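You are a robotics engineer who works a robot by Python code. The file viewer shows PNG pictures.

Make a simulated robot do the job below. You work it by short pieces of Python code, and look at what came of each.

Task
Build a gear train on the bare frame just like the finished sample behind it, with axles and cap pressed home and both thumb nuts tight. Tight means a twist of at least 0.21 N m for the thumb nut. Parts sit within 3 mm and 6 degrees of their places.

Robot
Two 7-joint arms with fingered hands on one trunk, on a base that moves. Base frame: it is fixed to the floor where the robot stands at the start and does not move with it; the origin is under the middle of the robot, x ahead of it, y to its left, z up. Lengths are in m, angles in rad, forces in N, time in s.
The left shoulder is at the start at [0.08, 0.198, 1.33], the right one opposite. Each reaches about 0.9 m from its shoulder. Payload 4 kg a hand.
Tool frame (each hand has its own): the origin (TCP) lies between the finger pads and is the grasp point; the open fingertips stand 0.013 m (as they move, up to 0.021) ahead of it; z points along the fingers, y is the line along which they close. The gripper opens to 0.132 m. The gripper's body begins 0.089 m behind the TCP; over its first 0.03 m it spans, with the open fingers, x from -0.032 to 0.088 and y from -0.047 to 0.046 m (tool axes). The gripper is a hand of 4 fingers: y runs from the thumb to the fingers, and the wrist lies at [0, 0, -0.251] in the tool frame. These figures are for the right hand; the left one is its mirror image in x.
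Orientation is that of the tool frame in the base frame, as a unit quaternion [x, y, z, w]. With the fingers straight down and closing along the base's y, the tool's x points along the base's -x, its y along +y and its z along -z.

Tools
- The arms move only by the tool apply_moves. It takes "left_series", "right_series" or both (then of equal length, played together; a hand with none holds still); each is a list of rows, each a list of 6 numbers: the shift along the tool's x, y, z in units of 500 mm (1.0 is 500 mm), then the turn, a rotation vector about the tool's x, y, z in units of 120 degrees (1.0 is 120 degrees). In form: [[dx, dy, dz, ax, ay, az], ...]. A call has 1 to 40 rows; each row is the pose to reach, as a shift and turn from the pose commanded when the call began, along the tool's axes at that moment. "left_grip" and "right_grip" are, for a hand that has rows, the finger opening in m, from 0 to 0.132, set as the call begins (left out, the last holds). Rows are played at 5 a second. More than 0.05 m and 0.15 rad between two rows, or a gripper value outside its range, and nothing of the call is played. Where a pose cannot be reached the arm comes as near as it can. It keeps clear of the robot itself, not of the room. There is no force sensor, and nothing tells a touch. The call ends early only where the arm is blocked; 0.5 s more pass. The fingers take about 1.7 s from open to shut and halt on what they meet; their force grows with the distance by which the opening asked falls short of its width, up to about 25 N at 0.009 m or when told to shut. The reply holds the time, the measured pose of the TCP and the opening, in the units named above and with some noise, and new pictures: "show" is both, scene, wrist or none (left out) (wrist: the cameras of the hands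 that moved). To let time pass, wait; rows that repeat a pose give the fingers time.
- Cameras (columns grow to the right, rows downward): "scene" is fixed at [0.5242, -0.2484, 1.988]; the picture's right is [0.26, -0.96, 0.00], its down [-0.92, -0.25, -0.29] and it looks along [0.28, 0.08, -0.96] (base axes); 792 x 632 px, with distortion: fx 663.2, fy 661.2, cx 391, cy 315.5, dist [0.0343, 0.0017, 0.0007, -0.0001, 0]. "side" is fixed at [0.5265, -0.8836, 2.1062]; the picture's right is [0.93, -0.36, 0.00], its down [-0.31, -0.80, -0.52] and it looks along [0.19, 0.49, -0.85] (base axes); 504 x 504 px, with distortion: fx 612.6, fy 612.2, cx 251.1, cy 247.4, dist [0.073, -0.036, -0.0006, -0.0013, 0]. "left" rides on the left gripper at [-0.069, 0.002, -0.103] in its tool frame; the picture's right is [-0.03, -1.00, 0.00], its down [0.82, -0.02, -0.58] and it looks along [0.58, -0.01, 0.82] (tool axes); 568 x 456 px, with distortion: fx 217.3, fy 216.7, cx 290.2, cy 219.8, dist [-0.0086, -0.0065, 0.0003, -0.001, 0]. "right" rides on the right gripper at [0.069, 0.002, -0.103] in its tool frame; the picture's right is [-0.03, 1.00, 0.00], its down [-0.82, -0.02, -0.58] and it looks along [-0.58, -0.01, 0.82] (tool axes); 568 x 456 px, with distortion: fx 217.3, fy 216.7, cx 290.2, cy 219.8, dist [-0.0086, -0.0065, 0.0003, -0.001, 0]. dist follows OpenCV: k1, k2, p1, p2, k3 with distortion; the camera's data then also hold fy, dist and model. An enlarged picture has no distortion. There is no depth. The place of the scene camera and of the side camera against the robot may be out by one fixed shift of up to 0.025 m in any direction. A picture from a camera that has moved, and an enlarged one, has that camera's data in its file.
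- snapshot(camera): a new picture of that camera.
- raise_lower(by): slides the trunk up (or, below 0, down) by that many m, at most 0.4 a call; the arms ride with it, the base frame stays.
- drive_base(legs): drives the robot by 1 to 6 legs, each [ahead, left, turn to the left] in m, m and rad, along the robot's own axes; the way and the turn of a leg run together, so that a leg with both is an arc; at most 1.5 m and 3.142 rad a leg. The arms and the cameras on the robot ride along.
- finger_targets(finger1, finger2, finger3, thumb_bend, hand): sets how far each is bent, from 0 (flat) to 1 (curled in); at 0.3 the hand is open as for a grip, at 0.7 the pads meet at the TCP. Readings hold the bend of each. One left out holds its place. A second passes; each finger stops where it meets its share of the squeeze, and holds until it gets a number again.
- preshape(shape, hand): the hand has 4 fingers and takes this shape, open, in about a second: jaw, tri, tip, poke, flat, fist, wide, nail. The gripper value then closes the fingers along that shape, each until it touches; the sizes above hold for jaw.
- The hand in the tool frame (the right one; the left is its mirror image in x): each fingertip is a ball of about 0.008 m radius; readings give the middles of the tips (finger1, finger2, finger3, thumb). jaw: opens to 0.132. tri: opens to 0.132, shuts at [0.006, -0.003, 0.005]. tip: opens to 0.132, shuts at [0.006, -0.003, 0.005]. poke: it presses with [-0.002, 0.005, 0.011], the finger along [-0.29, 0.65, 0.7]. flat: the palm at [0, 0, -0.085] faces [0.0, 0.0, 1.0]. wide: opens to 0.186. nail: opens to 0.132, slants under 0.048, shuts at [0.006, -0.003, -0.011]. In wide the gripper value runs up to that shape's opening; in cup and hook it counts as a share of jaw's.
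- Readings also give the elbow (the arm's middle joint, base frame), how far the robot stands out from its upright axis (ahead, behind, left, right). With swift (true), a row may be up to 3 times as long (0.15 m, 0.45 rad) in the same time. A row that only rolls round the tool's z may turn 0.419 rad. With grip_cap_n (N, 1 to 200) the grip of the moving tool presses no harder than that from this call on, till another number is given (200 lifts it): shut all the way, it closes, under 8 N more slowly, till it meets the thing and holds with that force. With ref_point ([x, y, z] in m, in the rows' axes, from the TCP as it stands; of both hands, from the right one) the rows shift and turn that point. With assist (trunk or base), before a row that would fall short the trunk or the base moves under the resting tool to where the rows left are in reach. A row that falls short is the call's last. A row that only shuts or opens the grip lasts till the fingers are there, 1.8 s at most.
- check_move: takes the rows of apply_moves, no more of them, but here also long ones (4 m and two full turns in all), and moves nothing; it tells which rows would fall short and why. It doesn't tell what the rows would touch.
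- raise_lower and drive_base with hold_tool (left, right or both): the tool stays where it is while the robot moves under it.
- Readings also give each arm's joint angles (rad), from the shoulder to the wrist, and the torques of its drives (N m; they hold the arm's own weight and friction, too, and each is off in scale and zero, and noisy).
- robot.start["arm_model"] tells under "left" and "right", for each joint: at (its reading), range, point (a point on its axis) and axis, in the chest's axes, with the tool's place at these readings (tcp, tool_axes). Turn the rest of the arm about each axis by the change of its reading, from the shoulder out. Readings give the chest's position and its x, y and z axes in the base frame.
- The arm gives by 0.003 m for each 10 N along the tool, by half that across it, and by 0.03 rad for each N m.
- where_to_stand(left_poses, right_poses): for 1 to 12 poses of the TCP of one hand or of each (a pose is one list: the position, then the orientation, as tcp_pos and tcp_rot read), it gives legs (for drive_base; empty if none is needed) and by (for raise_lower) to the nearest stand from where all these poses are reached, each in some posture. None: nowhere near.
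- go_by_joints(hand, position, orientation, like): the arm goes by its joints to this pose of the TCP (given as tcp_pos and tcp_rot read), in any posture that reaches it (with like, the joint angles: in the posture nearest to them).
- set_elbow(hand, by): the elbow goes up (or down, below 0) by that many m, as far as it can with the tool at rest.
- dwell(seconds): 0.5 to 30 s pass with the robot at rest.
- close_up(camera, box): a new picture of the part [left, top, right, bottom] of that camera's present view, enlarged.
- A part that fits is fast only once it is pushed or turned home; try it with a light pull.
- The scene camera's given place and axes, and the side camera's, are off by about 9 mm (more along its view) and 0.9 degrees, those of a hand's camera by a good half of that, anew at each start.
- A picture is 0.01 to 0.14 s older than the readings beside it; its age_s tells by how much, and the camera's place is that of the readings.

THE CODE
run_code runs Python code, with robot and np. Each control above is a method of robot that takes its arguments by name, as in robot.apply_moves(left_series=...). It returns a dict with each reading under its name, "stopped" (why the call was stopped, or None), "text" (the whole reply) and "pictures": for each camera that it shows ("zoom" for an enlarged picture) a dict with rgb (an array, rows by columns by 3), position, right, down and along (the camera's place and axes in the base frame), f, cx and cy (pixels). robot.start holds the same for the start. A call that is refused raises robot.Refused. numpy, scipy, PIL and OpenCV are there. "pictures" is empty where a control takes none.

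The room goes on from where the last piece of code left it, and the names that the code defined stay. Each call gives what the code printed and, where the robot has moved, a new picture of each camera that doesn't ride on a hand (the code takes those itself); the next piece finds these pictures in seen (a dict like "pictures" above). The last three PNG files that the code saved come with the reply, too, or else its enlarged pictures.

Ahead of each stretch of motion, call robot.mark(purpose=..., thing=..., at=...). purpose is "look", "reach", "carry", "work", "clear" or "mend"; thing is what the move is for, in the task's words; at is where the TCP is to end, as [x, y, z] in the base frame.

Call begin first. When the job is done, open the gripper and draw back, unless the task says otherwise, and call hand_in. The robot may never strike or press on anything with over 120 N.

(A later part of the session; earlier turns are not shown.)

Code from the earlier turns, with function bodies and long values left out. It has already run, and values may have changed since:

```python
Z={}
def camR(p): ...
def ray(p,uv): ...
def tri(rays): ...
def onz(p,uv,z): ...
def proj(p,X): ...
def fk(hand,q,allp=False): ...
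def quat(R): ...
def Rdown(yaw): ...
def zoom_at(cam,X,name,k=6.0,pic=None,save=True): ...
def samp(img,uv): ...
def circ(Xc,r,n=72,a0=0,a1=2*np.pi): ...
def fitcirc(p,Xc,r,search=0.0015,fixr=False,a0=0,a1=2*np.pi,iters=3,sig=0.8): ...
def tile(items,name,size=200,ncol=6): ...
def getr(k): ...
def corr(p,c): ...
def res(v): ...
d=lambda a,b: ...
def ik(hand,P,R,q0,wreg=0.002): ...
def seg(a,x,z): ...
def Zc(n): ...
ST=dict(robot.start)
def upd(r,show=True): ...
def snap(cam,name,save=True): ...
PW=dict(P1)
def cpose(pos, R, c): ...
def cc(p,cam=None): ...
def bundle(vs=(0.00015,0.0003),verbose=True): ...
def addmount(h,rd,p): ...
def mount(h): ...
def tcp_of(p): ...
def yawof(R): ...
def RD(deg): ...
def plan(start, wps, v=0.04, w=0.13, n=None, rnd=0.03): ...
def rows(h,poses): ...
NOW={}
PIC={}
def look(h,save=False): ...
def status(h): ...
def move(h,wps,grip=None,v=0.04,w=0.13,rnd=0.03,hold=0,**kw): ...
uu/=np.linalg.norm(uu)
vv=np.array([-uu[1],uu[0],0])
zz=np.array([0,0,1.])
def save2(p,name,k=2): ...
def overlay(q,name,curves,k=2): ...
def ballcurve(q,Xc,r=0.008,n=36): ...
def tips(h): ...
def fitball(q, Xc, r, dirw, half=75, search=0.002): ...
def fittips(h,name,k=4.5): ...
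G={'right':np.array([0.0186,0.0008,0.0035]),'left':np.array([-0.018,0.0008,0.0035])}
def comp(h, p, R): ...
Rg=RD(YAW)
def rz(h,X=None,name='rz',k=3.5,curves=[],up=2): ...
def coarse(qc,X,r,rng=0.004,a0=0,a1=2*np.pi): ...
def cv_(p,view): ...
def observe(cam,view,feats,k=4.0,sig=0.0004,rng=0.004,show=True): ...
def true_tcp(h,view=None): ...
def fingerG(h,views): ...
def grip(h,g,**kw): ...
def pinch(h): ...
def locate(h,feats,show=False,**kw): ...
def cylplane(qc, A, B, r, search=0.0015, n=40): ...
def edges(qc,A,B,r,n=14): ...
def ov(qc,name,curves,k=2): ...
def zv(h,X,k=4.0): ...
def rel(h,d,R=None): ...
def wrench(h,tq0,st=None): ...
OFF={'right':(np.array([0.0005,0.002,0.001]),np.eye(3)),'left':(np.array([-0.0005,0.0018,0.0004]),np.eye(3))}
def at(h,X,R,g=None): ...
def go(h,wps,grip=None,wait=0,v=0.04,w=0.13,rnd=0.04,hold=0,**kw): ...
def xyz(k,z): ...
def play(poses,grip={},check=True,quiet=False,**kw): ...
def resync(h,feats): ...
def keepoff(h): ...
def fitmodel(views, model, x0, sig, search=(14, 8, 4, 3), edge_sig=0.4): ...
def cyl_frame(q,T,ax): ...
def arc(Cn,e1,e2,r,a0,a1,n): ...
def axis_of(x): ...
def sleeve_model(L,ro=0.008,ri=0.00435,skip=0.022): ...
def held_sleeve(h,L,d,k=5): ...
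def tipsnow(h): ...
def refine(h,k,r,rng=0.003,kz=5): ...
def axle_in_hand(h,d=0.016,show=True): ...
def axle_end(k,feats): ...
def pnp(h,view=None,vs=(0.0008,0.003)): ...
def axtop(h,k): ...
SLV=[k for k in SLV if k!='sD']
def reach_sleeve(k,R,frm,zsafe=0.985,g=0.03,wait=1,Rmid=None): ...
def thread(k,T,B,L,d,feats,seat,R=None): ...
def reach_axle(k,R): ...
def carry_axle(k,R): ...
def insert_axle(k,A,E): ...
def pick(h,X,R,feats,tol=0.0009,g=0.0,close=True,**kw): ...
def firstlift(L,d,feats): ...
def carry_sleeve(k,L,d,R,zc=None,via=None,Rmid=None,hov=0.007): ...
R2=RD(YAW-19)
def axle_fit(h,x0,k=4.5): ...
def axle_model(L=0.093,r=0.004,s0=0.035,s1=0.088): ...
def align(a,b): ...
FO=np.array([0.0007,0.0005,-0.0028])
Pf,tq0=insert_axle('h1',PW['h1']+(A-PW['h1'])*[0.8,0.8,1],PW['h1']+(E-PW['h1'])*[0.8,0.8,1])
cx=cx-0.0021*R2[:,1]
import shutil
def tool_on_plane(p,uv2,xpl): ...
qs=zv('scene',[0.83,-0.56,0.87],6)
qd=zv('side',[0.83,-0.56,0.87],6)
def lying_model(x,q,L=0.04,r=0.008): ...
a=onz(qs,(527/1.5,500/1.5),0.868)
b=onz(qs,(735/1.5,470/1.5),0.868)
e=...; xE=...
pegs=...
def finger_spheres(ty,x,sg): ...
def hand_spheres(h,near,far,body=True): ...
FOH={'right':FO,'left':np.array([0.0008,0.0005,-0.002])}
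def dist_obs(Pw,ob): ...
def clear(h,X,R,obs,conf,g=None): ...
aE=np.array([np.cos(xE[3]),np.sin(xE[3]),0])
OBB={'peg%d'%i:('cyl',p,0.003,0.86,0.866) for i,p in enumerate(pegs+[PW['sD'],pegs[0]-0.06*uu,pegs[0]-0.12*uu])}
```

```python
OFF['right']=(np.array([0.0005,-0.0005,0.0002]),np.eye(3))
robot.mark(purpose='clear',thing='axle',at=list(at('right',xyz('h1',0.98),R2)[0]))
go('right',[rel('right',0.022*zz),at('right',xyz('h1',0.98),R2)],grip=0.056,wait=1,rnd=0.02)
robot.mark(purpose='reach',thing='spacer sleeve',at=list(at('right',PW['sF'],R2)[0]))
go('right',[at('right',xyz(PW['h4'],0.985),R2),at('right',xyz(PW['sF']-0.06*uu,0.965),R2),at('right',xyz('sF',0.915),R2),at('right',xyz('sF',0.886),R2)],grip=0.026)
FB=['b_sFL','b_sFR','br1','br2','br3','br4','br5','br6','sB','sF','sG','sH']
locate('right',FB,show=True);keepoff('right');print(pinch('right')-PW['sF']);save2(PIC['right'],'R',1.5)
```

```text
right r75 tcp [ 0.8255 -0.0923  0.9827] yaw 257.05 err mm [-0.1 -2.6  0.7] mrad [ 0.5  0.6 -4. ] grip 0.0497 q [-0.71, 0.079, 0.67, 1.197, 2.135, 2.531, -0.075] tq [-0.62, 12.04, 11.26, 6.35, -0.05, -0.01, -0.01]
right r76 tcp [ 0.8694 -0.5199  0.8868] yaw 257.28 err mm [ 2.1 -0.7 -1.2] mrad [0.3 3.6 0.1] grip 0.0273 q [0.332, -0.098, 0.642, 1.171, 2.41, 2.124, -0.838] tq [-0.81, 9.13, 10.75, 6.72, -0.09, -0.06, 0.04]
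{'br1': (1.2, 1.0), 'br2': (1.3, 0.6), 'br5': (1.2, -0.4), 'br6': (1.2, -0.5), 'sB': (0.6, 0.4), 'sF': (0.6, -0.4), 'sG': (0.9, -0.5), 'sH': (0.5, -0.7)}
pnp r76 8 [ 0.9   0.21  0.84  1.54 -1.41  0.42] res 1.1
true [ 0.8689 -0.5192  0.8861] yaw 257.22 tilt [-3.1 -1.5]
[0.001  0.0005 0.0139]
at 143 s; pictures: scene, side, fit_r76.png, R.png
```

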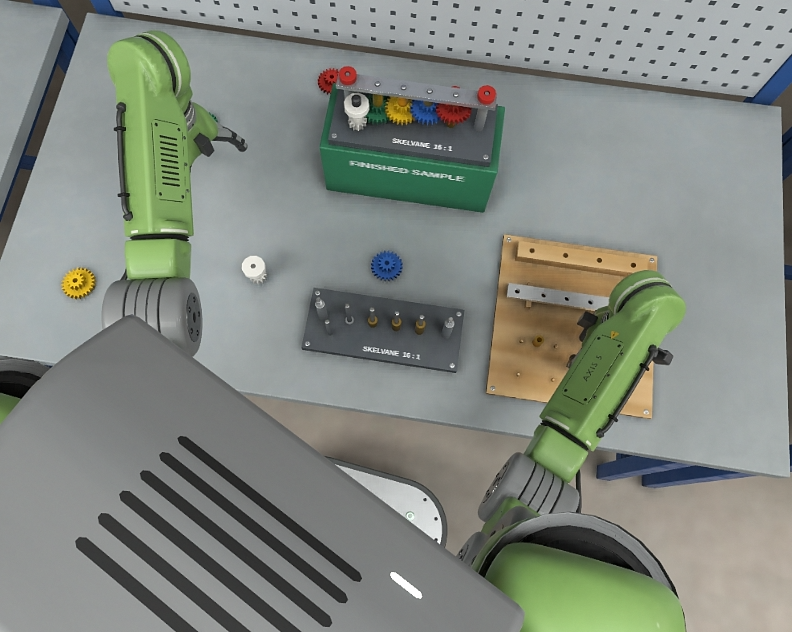

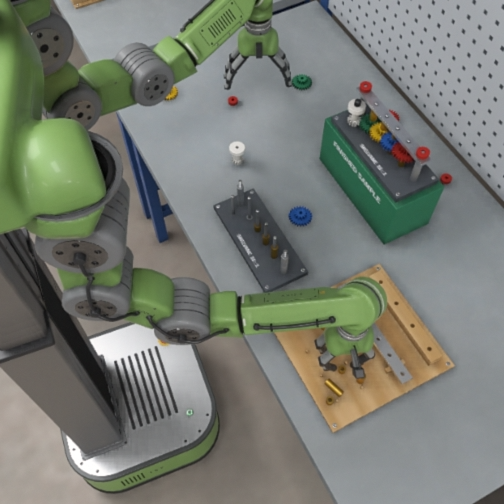

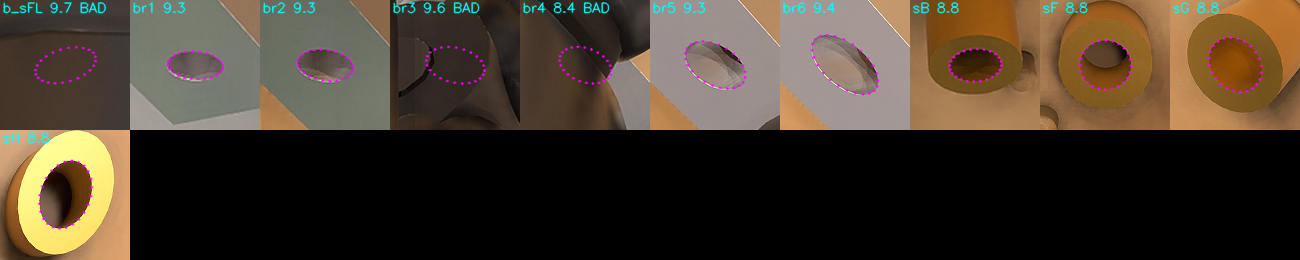

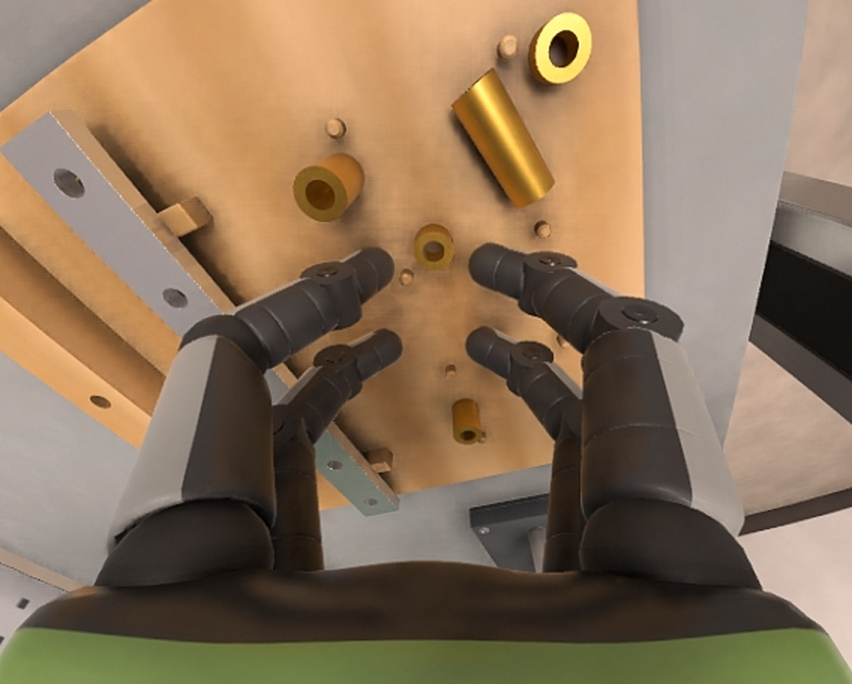

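```python
FB=['br1','br2','br5','br6','sB','sF','sG','sH'];tq0=np.array(ST['right_joint torques'])
pick('right',xyz('sF',0.8678),R2,FB,close=False);print(pinch('right'),'F',wrench('right',tq0).round(1));tipsnow('right')
q=rz('right',up=1.5);ov(zv('side',PW['sF'],6),'z_side',[])
```

```text
right r77 tcp [ 0.8663 -0.5188  0.8727] yaw 257.18 err mm [-0.   0.9  0.8] mrad [ 0.6  2.  -1.7] grip 0.0273 q [0.333, -0.087, 0.604, 1.161, 2.443, 2.066, -0.808] tq [0.01, 8.6, 8.42, 5.05, -0.03, -0.12, 0.03]
{'br1': (0.2, 2.0), 'br2': (0.1, 1.4), 'br5': (-0.2, 0.4), 'br6': (-0.3, 0.3), 'sB': (-0.5, 1.6), 'sF': (-0.7, 0.6), 'sG': (-0.6, 0.4), 'sH': (-1.0, 0.4)}
pnp r77 8 [-0.78 -0.29  0.45  1.55 -0.62 -1.32] res 1.4
true [ 0.8671 -0.5191  0.8721] yaw 257.22 tilt [-1.2 -1.2]
miss in tool mm [ 0.37 -0.87  2.08]
right r78 tcp [ 0.8671 -0.5193  0.8735] yaw 257.17 err mm [0.4 0.7 2.9] mrad [ 3.4  0.8 -1.9] grip 0.0272 q [0.335, -0.08, 0.602, 1.155, 2.447, 2.065, -0.808] tq [0.37, 8.21, 8.57, 4.94, -0.37, -0.49, 0.07]
{'br1': (1.6, 4.3), 'br2': (1.5, 3.2), 'br5': (1.1, 0.7), 'br6': (0.9, 0.0), 'sB': (-0.2, 3.0), 'sF': (-0.5, 0.8), 'sG': (-0.1, 0.4), 'sH': (-1.1, 0.2)}
pnp r78 8 [-0.76 -0.51  1.19  3.29  0.44 -0.67] res 1.2
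true [ 0.8678 -0.5195  0.872 ] yaw 257.22 tilt [-1.6  0.2]
miss in tool mm [ 0.13 -0.1   1.99]
right r79 tcp [ 0.8678 -0.5201  0.8728] yaw 257.22 err mm [ 1.1 -0.   3.4] mrad [-1.5  1.6 -1.1] grip 0.0261 q [0.333, -0.082, 0.602, 1.155, 2.445, 2.065, -0.808] tq [0.36, 7.32, 8.13, 5.18, -0.44, -0.5, -0.01]
{'br1': (0.2, 0.8), 'br2': (0.3, 0.5), 'br5': (0.2, -0.2), 'br6': (0.1, -0.4), 'sB': (-0.3, 0.4), 'sF': (-0.3, -0.2), 'sG': (-0.2, -0.3), 'sH': (-0.5, -0.5)}
pnp r79 8 [-0.16  0.19  0.68  0.71 -0.75 -0.1 ] res 2.0
true [ 0.8682 -0.5197  0.8723] yaw 257.20 tilt [-1.1 -2.3]
miss in tool mm [0.07 0.38 2.39]
right r80 tcp [ 0.8676 -0.5198  0.8721] yaw 257.03 err mm [1.1 0.3 4.2] mrad [-1.1  2.  -4.3] grip 0.0271 q [0.333, -0.082, 0.6, 1.155, 2.445, 2.063, -0.805] tq [0.1, 7.24, 6.88, 3.8, -0.18, -0.5, -0.01]
[ 0.8629 -0.5378  0.87  ] F [  4.6  -3.  -13.1]
145.4 0.0271 [0.62, 0.63, 0.62, 0.62] [[18.2, 20.9, 4.8], [-18.1, 20.8, 5.7], [-18.6, -21.9, 5.0], [18.2, -21.3, 5.1]]
at 145 s; pictures: scene, side, rz.png, z_side.png
```

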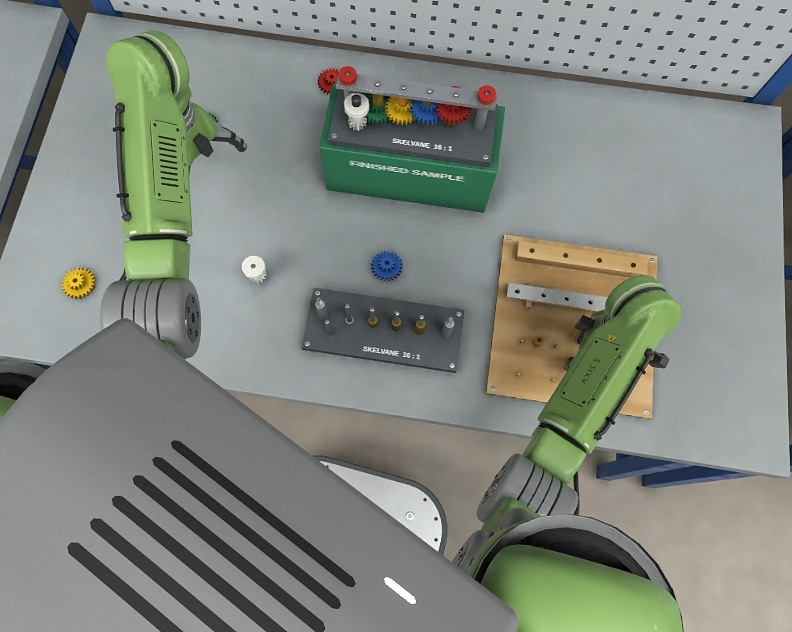

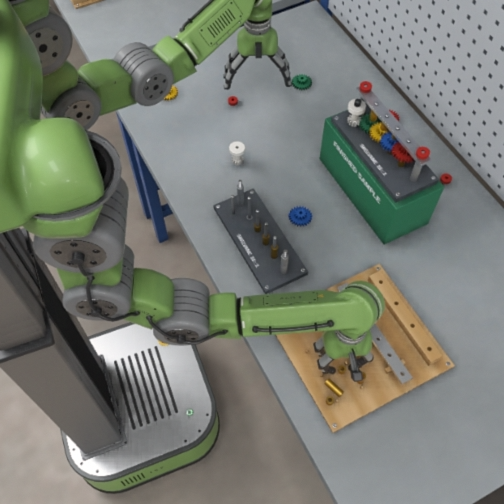

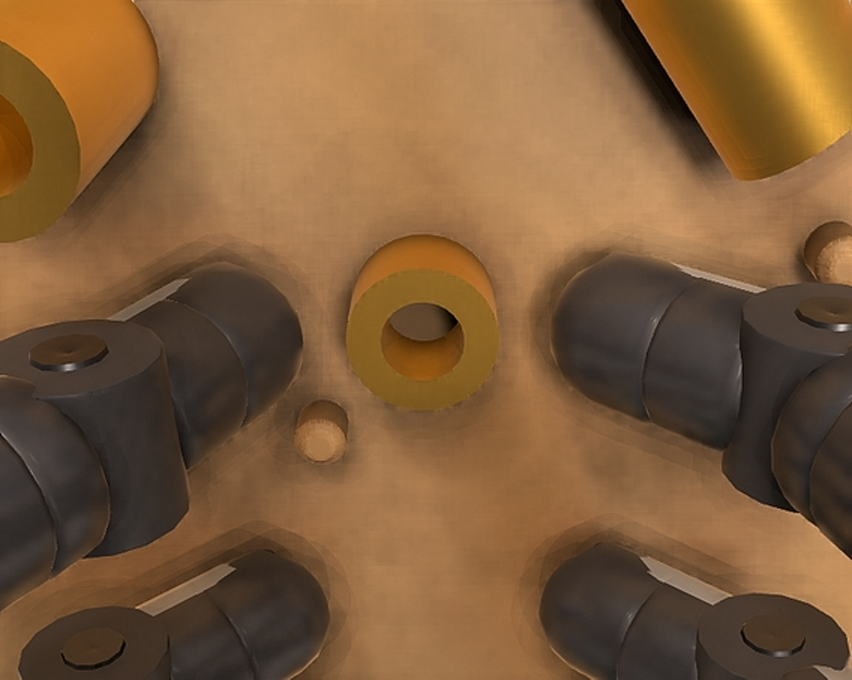

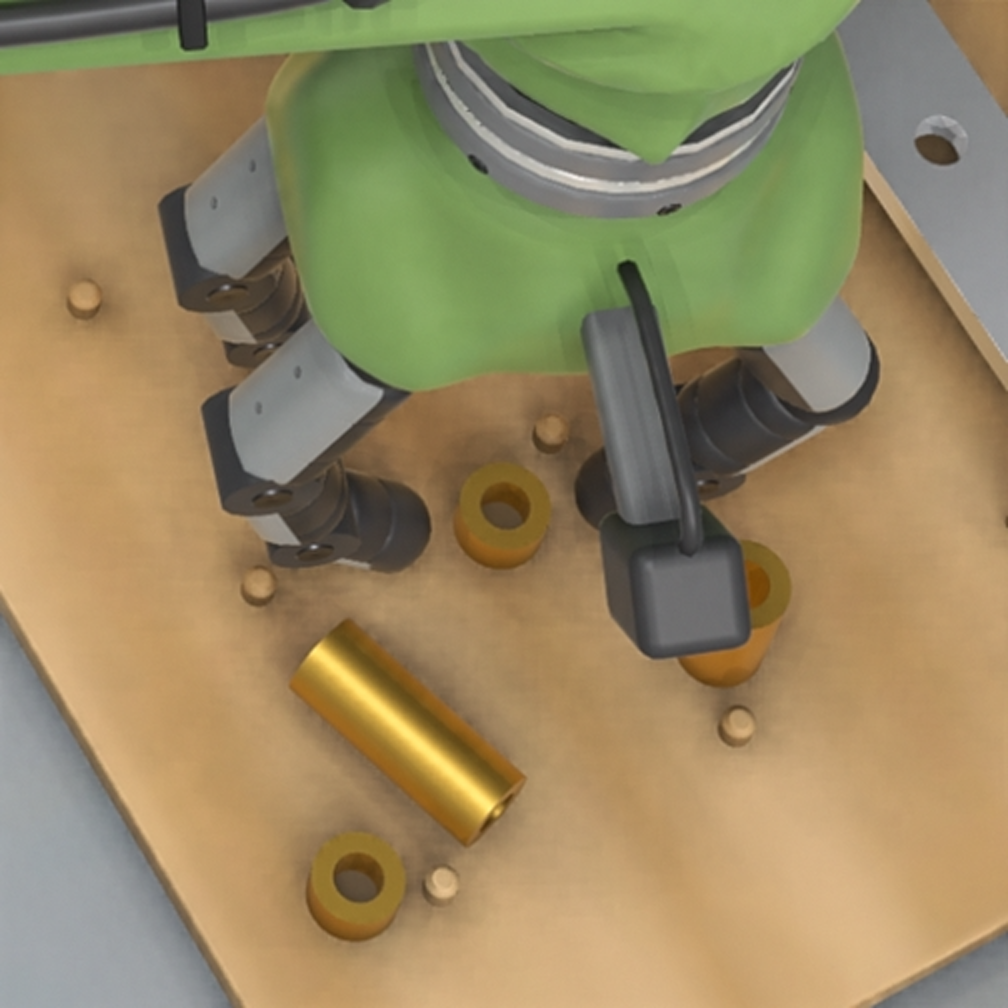

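```python
def pick(h,X,R,feats,tol=0.0009,g=0.0,close=True,**kw):
    pn=pinch(h);go(h,[at(h,np.r_[X[:2],min(pn[2],X[2]+0.013)],R),at(h,X,R)],v=0.012,rnd=0.01)
    for it in range(2):
        locate(h,feats);keepoff(h);d=X-pinch(h);e=NOW[h][1].T@d;print('miss in tool mm',(e*1000).round(2))
        if abs(e[0])<tol and abs(e[1])<2*tol:break
        go(h,[rel(h,0.6*d*[1,1,0])])
    if close:grip(h,g,**kw);tipsnow(h)
play({'right':[rel('right',0.0042*zz)]});print('F',wrench('right',tq0).round(1));locate('right',FB);print('miss',NOW['right'][1].T@(xyz('sF',0.87)-pinch('right'))*1000)
grip('right',0.0,grip_cap_n=3);tipsnow('right')
T,B,o=firstlift(0.010,0.0,['br1','br2','br5','br6','sB','sG','sH'])
ov(zv('side',PW['sF'],6),'z_side',[])
```

```text
right r81 tcp [ 0.8661 -0.5207  0.8726] yaw 257.14 err mm [-0.5 -0.6  0.4] mrad [-1.1  2.9 -2.3] grip 0.0267 q [0.335, -0.091, 0.609, 1.164, 2.44, 2.073, -0.813] tq [0.2, 8.88, 10.08, 6.47, -0.25, -0.13, -0.04]
F [-0.6 -1.8 -1. ]
{'br1': (-0.5, -0.9), 'br2': (-0.4, -0.7), 'br5': (-0.6, -0.7), 'br6': (-0.6, -0.7), 'sB': (-0.5, -0.6), 'sF': (-0.6, -0.6), 'sG': (-0.7, -0.5), 'sH': (-0.7, -0.5)}
pnp r81 8 [-0.51  0.46  0.43 -0.67  0.53 -1.15] res 1.2
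true [ 0.8667 -0.5201  0.8726] yaw 257.22 tilt [-2.5 -0.5]
miss [-0.6612 -1.0061  0.3994]
right r82 tcp [ 0.8664 -0.5208  0.8728] yaw 257.13 err mm [-0.2 -0.7  0.6] mrad [-1.9  3.  -2.5] grip 0.0084 q [0.335, -0.089, 0.607, 1.162, 2.44, 2.072, -0.813] tq [0.14, 8.19, 9.69, 6.0, -0.11, 0.07, -0.09]
147.4 0.0084 [0.66, 0.7, 0.7, 0.66] [[18.3, 15.9, 5.5], [-18.3, 7.2, 5.9], [-17.4, -7.1, 5.8], [17.6, -16.0, 4.8]]
right r83 tcp [ 0.8665 -0.5218  0.878 ] yaw 257.13 err mm [-0.1 -1.8  0.9] mrad [-0.7  2.4 -2.6] grip 0.0071 q [0.335, -0.096, 0.621, 1.168, 2.429, 2.089, -0.824] tq [-0.29, 9.3, 10.46, 6.84, -0.13, 0.02, -0.03]
148.5 0.0071 [0.67, 0.71, 0.71, 0.67] [[17.6, 14.7, 4.6], [-18.1, 6.2, 5.1], [-18.0, -6.9, 5.5], [18.2, -14.3, 5.4]]
{'br1': (1.3, 0.3), 'br5': (0.9, -1.3), 'br6': (0.8, -1.6), 'sB': (0.4, -0.1), 'sG': (0.3, -1.3), 'sH': (-0.4, -1.4)}
pnp r83 6 [ 0.29  0.73  1.49  0.8   0.69 -1.6 ] res 1.1
true [ 0.8665 -0.5204  0.8772] yaw 257.23 tilt [-2.2 -1.6]
top-pinch [ 0.14  1.7  -0.71] tilt deg [0.8 0.2] res 0.22
in tool [-1.69  0.24  0.71] bottom [ 0.8619 -0.5368  0.8643]
at 149 s; pictures: scene, side, z_right.png, z_side.png
```

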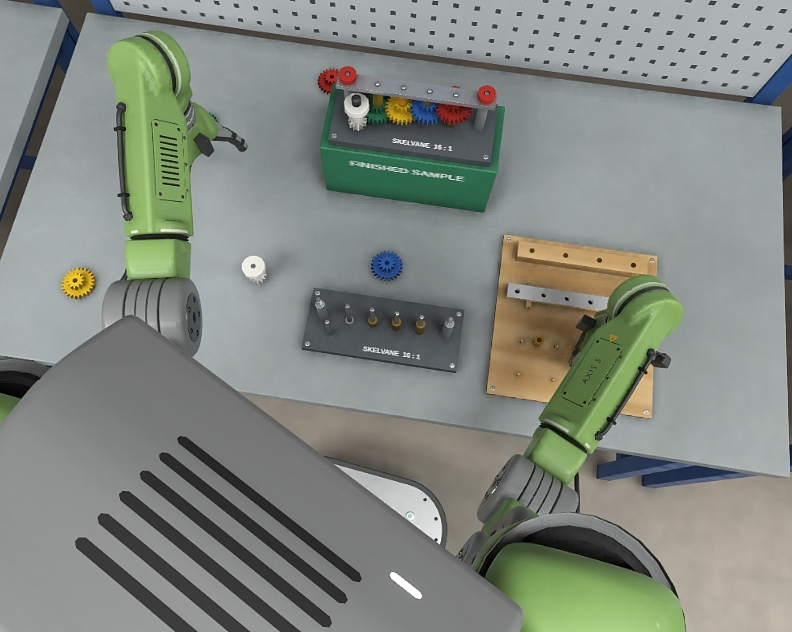

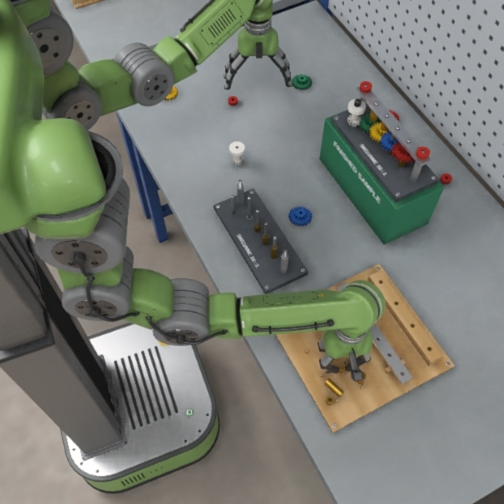

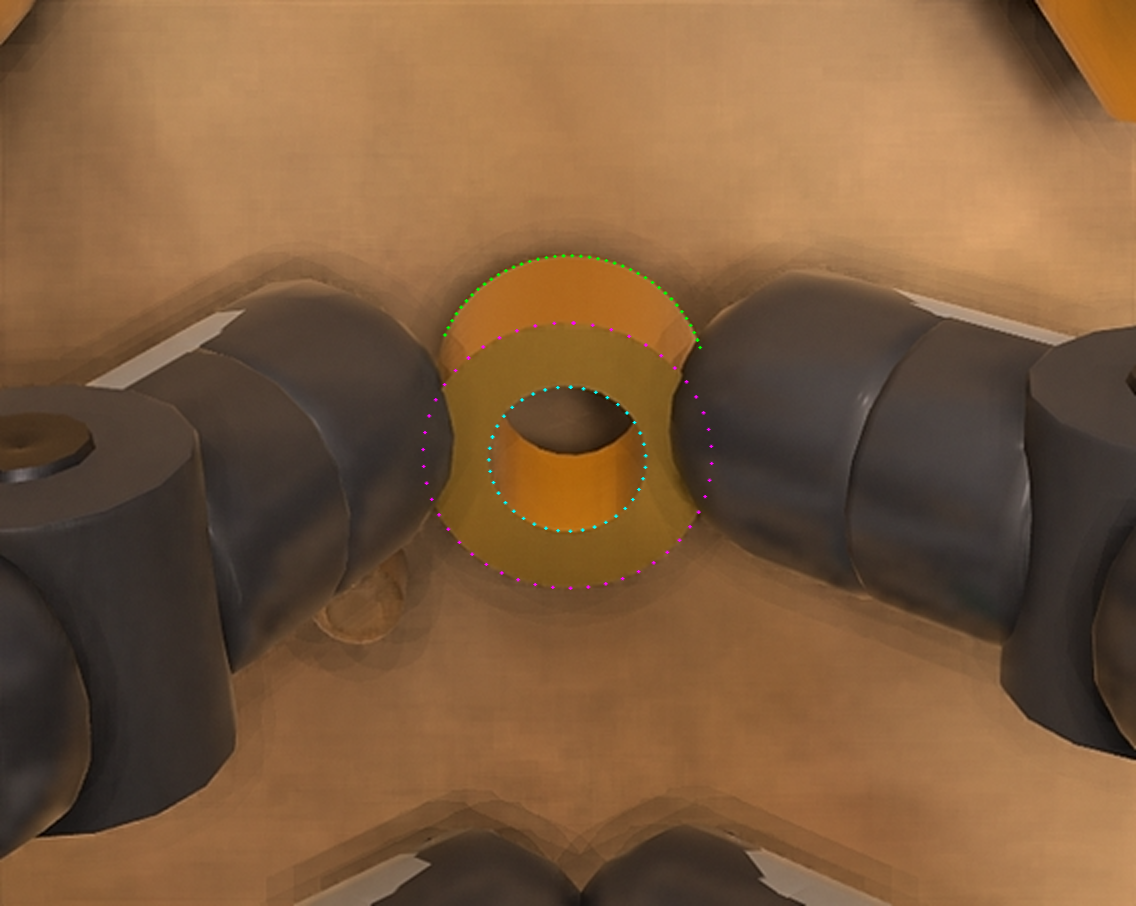

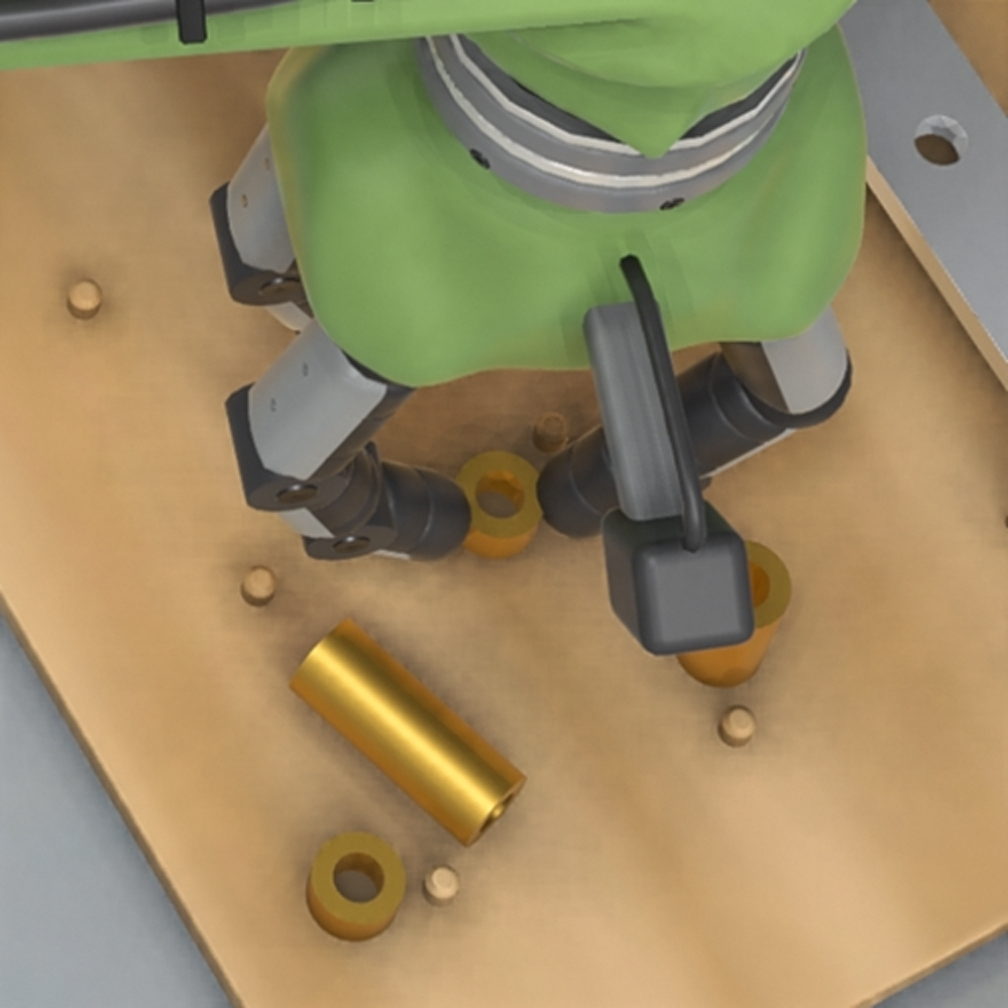

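```python
upd(robot.finger_targets(finger2=0.53,finger3=0.53,hand='right'));tipsnow('right');look('right');locate('right',['br1','br2','br5','br6','sB','sG','sH']);keepoff('right')
T,B=held_sleeve('right',0.010,-0.0007);print(NOW['right'][1].T@(T-pinch('right'))*1000,B)
```

```text
149.4 0.0125 [0.67, 0.7, 0.7, 0.67] [[17.6, 14.7, 4.6], [-17.5, 8.8, 5.1], [-18.0, -10.0, 4.3], [18.2, -14.3, 5.4]]
{'br1': (1.3, 0.3), 'br5': (0.9, -1.3), 'br6': (0.8, -1.6), 'sB': (0.4, -0.1), 'sG': (0.3, -1.3), 'sH': (-0.3, -1.4)}
pnp r84 6 [ 0.35  0.73  1.45  0.85  0.73 -1.62] res 1.1
true [ 0.8664 -0.5206  0.8773] yaw 257.21 tilt [-3.  -1.5]
top-pinch [ 0.18  1.75 -0.86] tilt deg [1.  0.1] res 0.24
[-1.7462  0.2083  0.8606] [ 0.8618 -0.5369  0.8643]
at 149 s; pictures: scene, side, z_right.png
```

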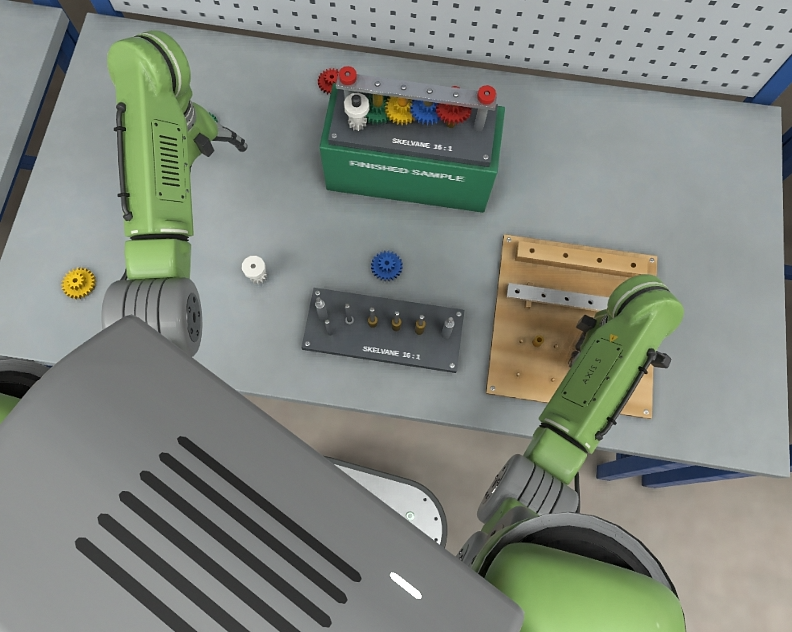

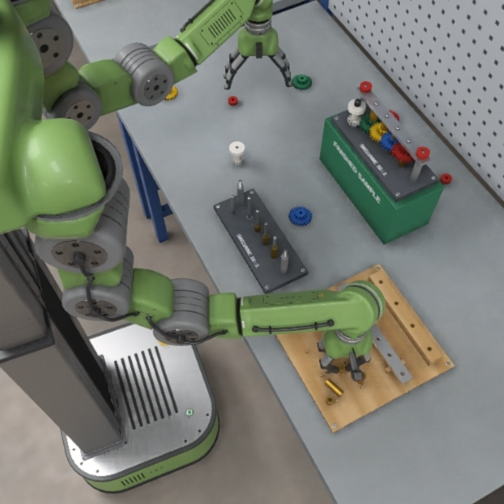

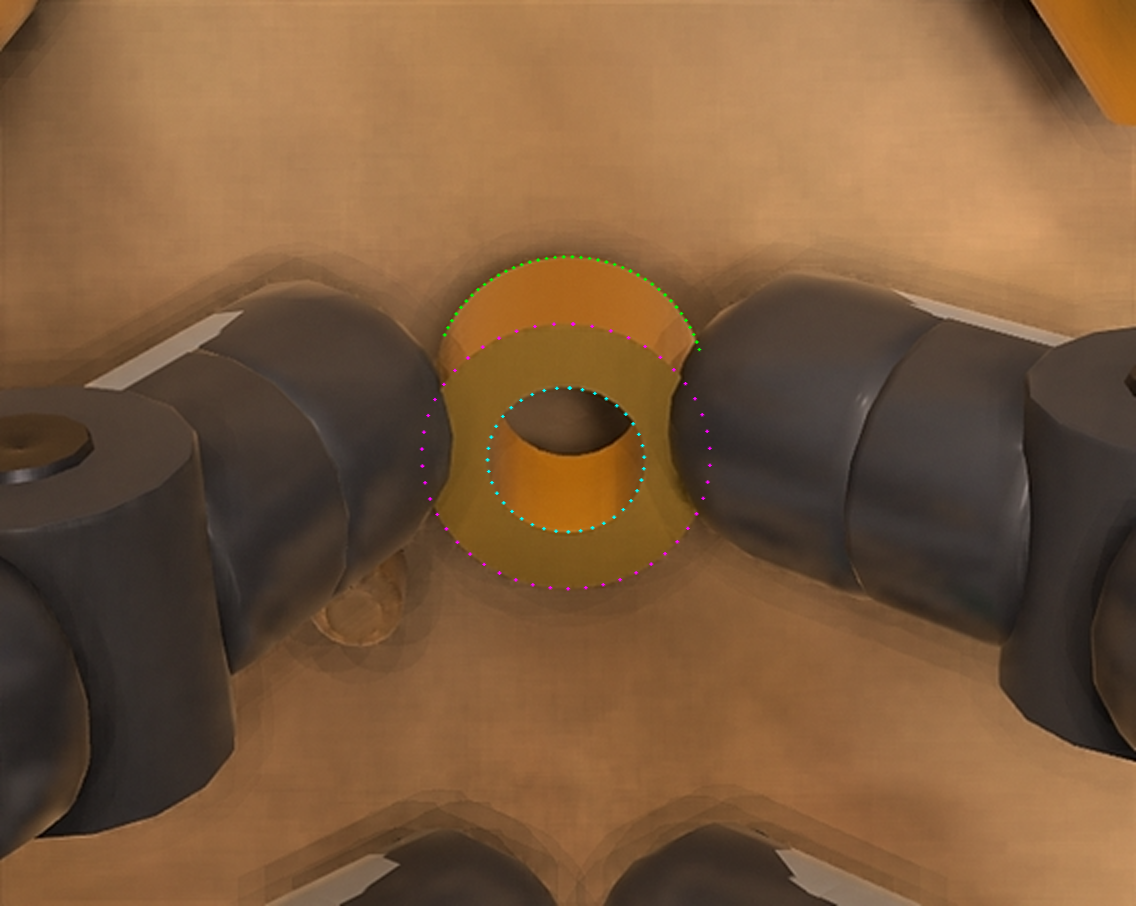

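```python
SLV.remove('sF');OBB.pop('sF')
carry_sleeve('h1',0.010,-0.0008,R2,hov=0.010)
F1=['h1','t2','white','f_sBL']
locate('right',F1,show=True);keepoff('right');T,B=held_sleeve('right',0.010,-0.0008);print('B-axle top',(B-PW['t1'])*1000,'T',(T-PW['h1'])*1000)
ZP=PW['h1'][2]
OBF={'postL':('cyl',PW['postL'],0.008,ZP,ZP+0.0705),'studL':('cyl',PW['postL'],0.004,ZP,ZP+0.0905),'postR':('cyl',PW['postR'],0.008,ZP,ZP+0.0705),'studR':('cyl',PW['postR'],0.004,ZP,ZP+0.0905),'pin':('cyl',PW['pin'],0.004,ZP,ZP+0.071)}
for i in range(1,5):OBF['a%d'%i]=('cyl',PW['h%d'%i],0.004,ZP,ZP+0.08);OBF['b%d'%i]=('cyl',PW['h%d'%i],0.008,ZP,ZP+0.01*i)
off=pinch('right')-T;off[2]=0
for z in(0.08,0.06,0.04,0.02,0.013):print(z,clear('right',PW['h1']+off+z*zz,R2,{k:v for k,v in OBF.items() if k not in('a1','b1')},[(14.5,36),(21,36)]))
print(PW['pin'],PW['postL'])
```

```text
right r85 tcp [ 0.8247 -0.0903  0.9697] yaw 257.18 err mm [-1.6 -0.6 -1.6] mrad [-3.1  3.8 -1.7] grip 0.0124 q [-0.712, 0.103, 0.604, 1.208, 2.175, 2.477, -0.03] tq [-0.85, 12.53, 11.36, 6.99, -0.02, -0.05, 0.03]
153.5 0.0124 [0.67, 0.7, 0.69, 0.67] [[17.6, 14.7, 4.6], [-17.5, 8.8, 5.1], [-18.0, -10.0, 4.3], [18.2, -14.3, 5.4]]
{'h1': (-1.5, -0.9), 't2': (-1.5, -0.8), 'white': (-1.5, -1.2), 'f_sBL': (-1.5, -1.0)}
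pnp r85 4 [-1.19  0.94  0.47 -0.6  -0.02 -0.19] res 0.5
true [ 0.8261 -0.0895  0.9699] yaw 257.19 tilt [-3.5 -2.6]
top-pinch [ 0.31  1.8  -0.96] tilt deg [1.4 0.3] res 0.26
B-axle top [0.0038 2.4904 8.3785] T [ 0.2451  2.5407 98.4755]
0.08 (np.float64(7.2), 'pin')
0.06 (np.float64(4.3), 'pin')
0.04 (np.float64(1.8), 'pin')
0.02 (np.float64(1.7), 'pin')
0.013 (np.float64(1.7), 'pin')
[ 0.7893 -0.083   0.9392] [ 0.8162 -0.0621  0.9584]
at 153 s; pictures: scene, side, fit_r85.png, z_right.png
```

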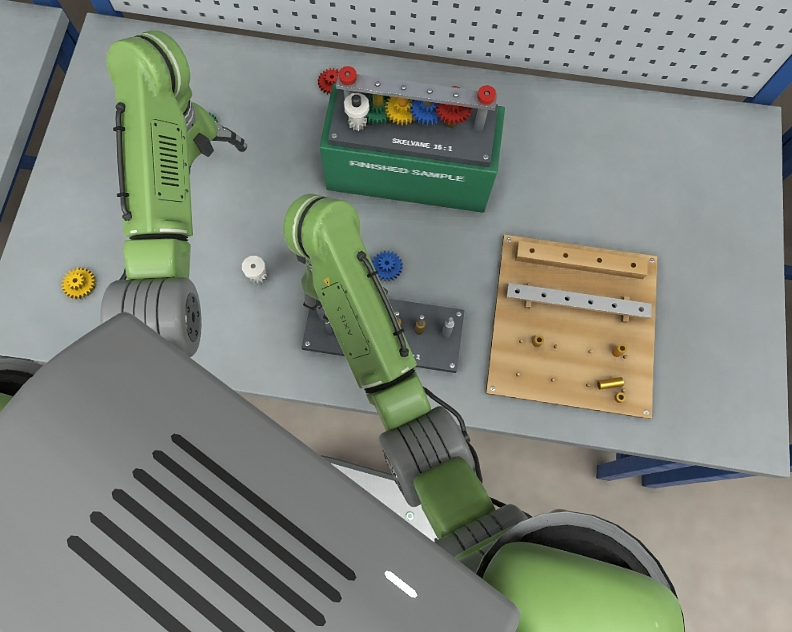

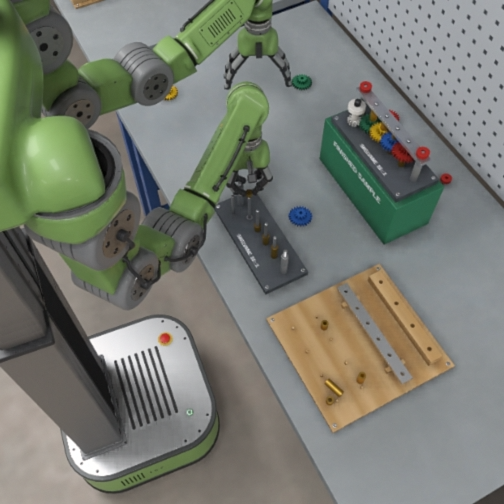

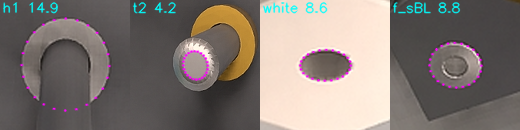

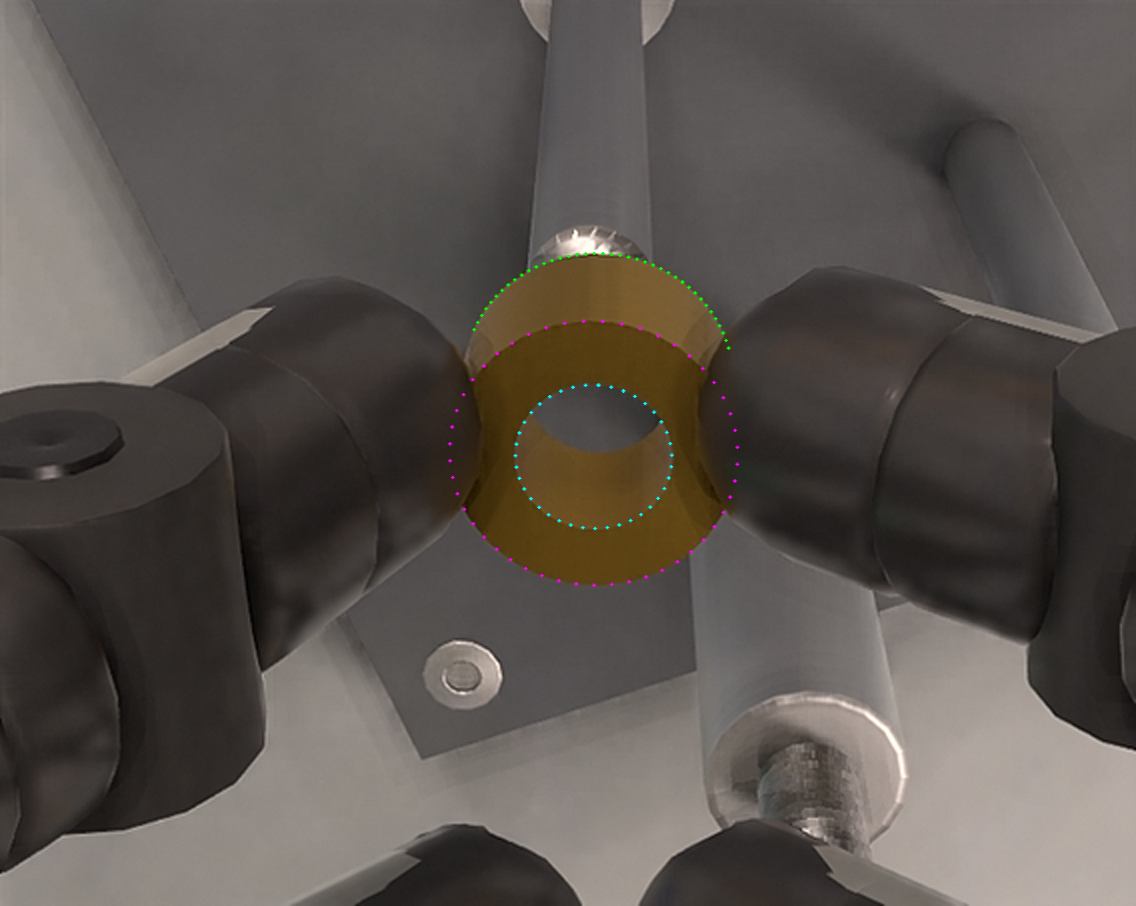

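```python
P,R=NOW['right'];gB=R.T@(B-P);obs={k:v for k,v in OBF.items() if k not in('a1','b1')}
for z in(0.088,0.08,0.074,0.068):print(z,clear('right',PW['h1']+z*zz,Rg,obs,[(14.5,9.5),(18.5,18.5)],gB))
keepoff('right')
go('right',[at('right',PW['h1']+0.088*zz,Rg,gB),at('right',PW['h1']+0.085*zz,Rg,gB)],w=0.12)
locate('right',F1+['f_sFL']);keepoff('right');T,B=held_sleeve('right',0.010,-0.0009);print('B-axle top',(B-PW['t1'])*1000,'T',(T-PW['h1'])*1000)
```

```text
0.088 (np.float64(5.9), 'studL')
0.08 (np.float64(3.0), 'studL')
0.074 (np.float64(3.0), 'studL')
0.068 (np.float64(2.9), 'postL')
right r86 tcp [ 0.8212 -0.0931  0.9666] yaw 276.09 err mm [ 0.5 -1.4 -1.1] mrad [-3.5  1.9 -3.3] grip 0.0124 q [-0.716, 0.059, 0.66, 1.185, 2.19, 2.454, -0.34] tq [-0.24, 11.87, 11.08, 6.43, -0.1, 0.03, -0.06]
{'h1': (0.3, -1.4), 't2': (0.1, -1.3), 'white': (0.4, -1.8)}
pnp r86 3 [-0.14  1.12  0.55 -0.64  1.69 -0.41] res 0.2
true [ 0.821  -0.0918  0.9669] yaw 276.16 tilt [-3.1 -2.9]
top-pinch [-0.29  1.86 -1.06] tilt deg [1.1 0.8] res 0.25
B-axle top [ 0.4523 -0.354   5.2817] T [ 0.6476 -0.2188 95.3789]
at 155 s; pictures: scene, side, z_right.png
```

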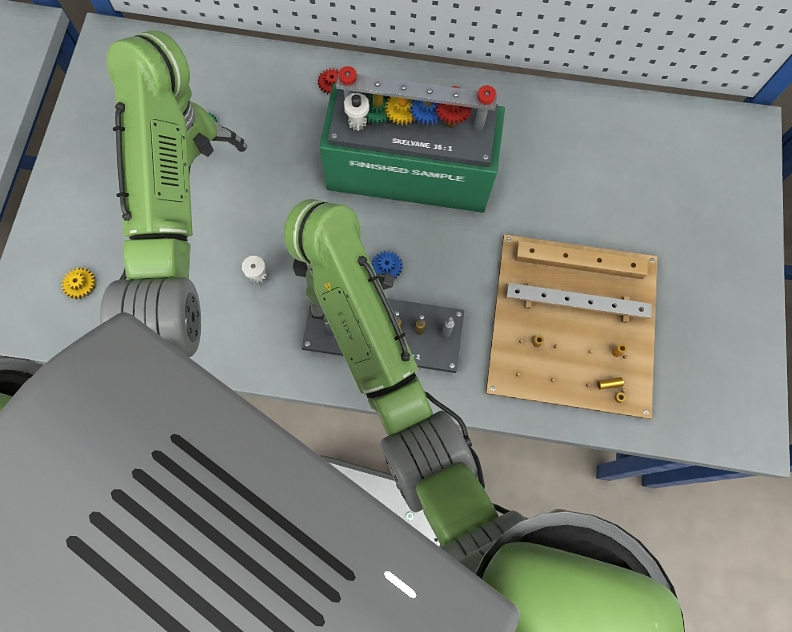

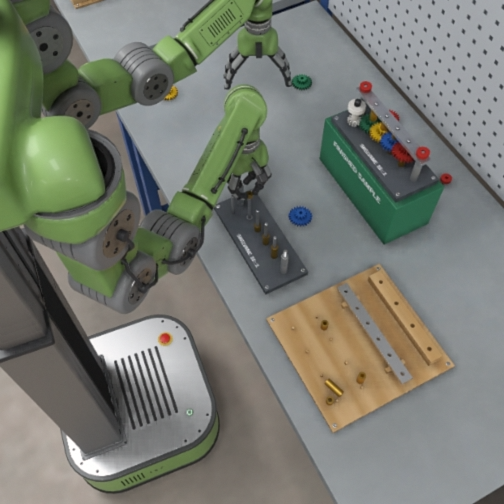

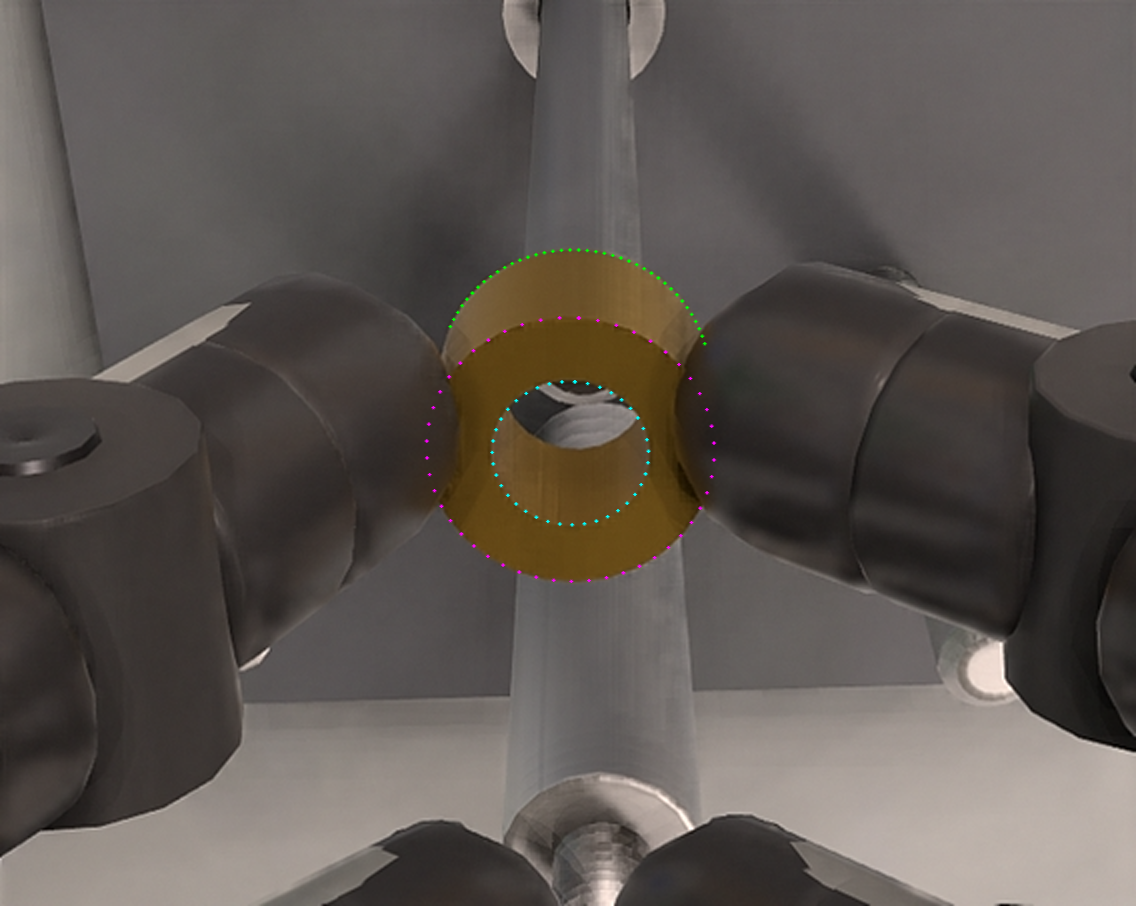

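```python
e=(PW['h1']-B)*[0.7,0.7,0]
play({'right':[rel('right',e-d*zz) for d in(0.003,0.006,0.010,0.0165)]});tipsnow('right')
locate('right',F1);keepoff('right');T,B=held_sleeve('right',0.010,-0.001);print('B-axle top',(B-PW['t1'])*1000,'T',(T-PW['h1'])*1000)
```

```text
right r87 tcp [ 0.8207 -0.0925  0.9508] yaw 276.13 err mm [ 0.3 -1.2 -0.4] mrad [ 3.6  1.4 -2.6] grip 0.0123 q [-0.714, 0.07, 0.602, 1.197, 2.25, 2.377, -0.284] tq [-0.21, 12.03, 11.35, 6.64, -0.09, -0.12, -0.01]
156.8 0.0123 [0.67, 0.7, 0.69, 0.67] [[17.6, 14.7, 4.6], [-17.5, 8.8, 5.1], [-18.0, -10.0, 4.3], [18.2, -14.3, 5.4]]
{'h1': (-0.5, -1.4), 't2': (-0.6, -1.6), 'white': (-0.3, -1.0)}
pnp r87 3 [-0.72  1.33  1.06  1.19  0.66 -0.34] res 0.4
true [ 0.8212 -0.0909  0.9506] yaw 276.16 tilt [-1.7  2.4]
top-pinch [-0.57  1.82 -1.1 ] tilt deg [1.1 1.8] res 0.21
B-axle top [  0.3705   0.3101 -11.0772] T [ 0.5586  0.6225 79.0162]
at 157 s; pictures: scene, side, z_right.png
```

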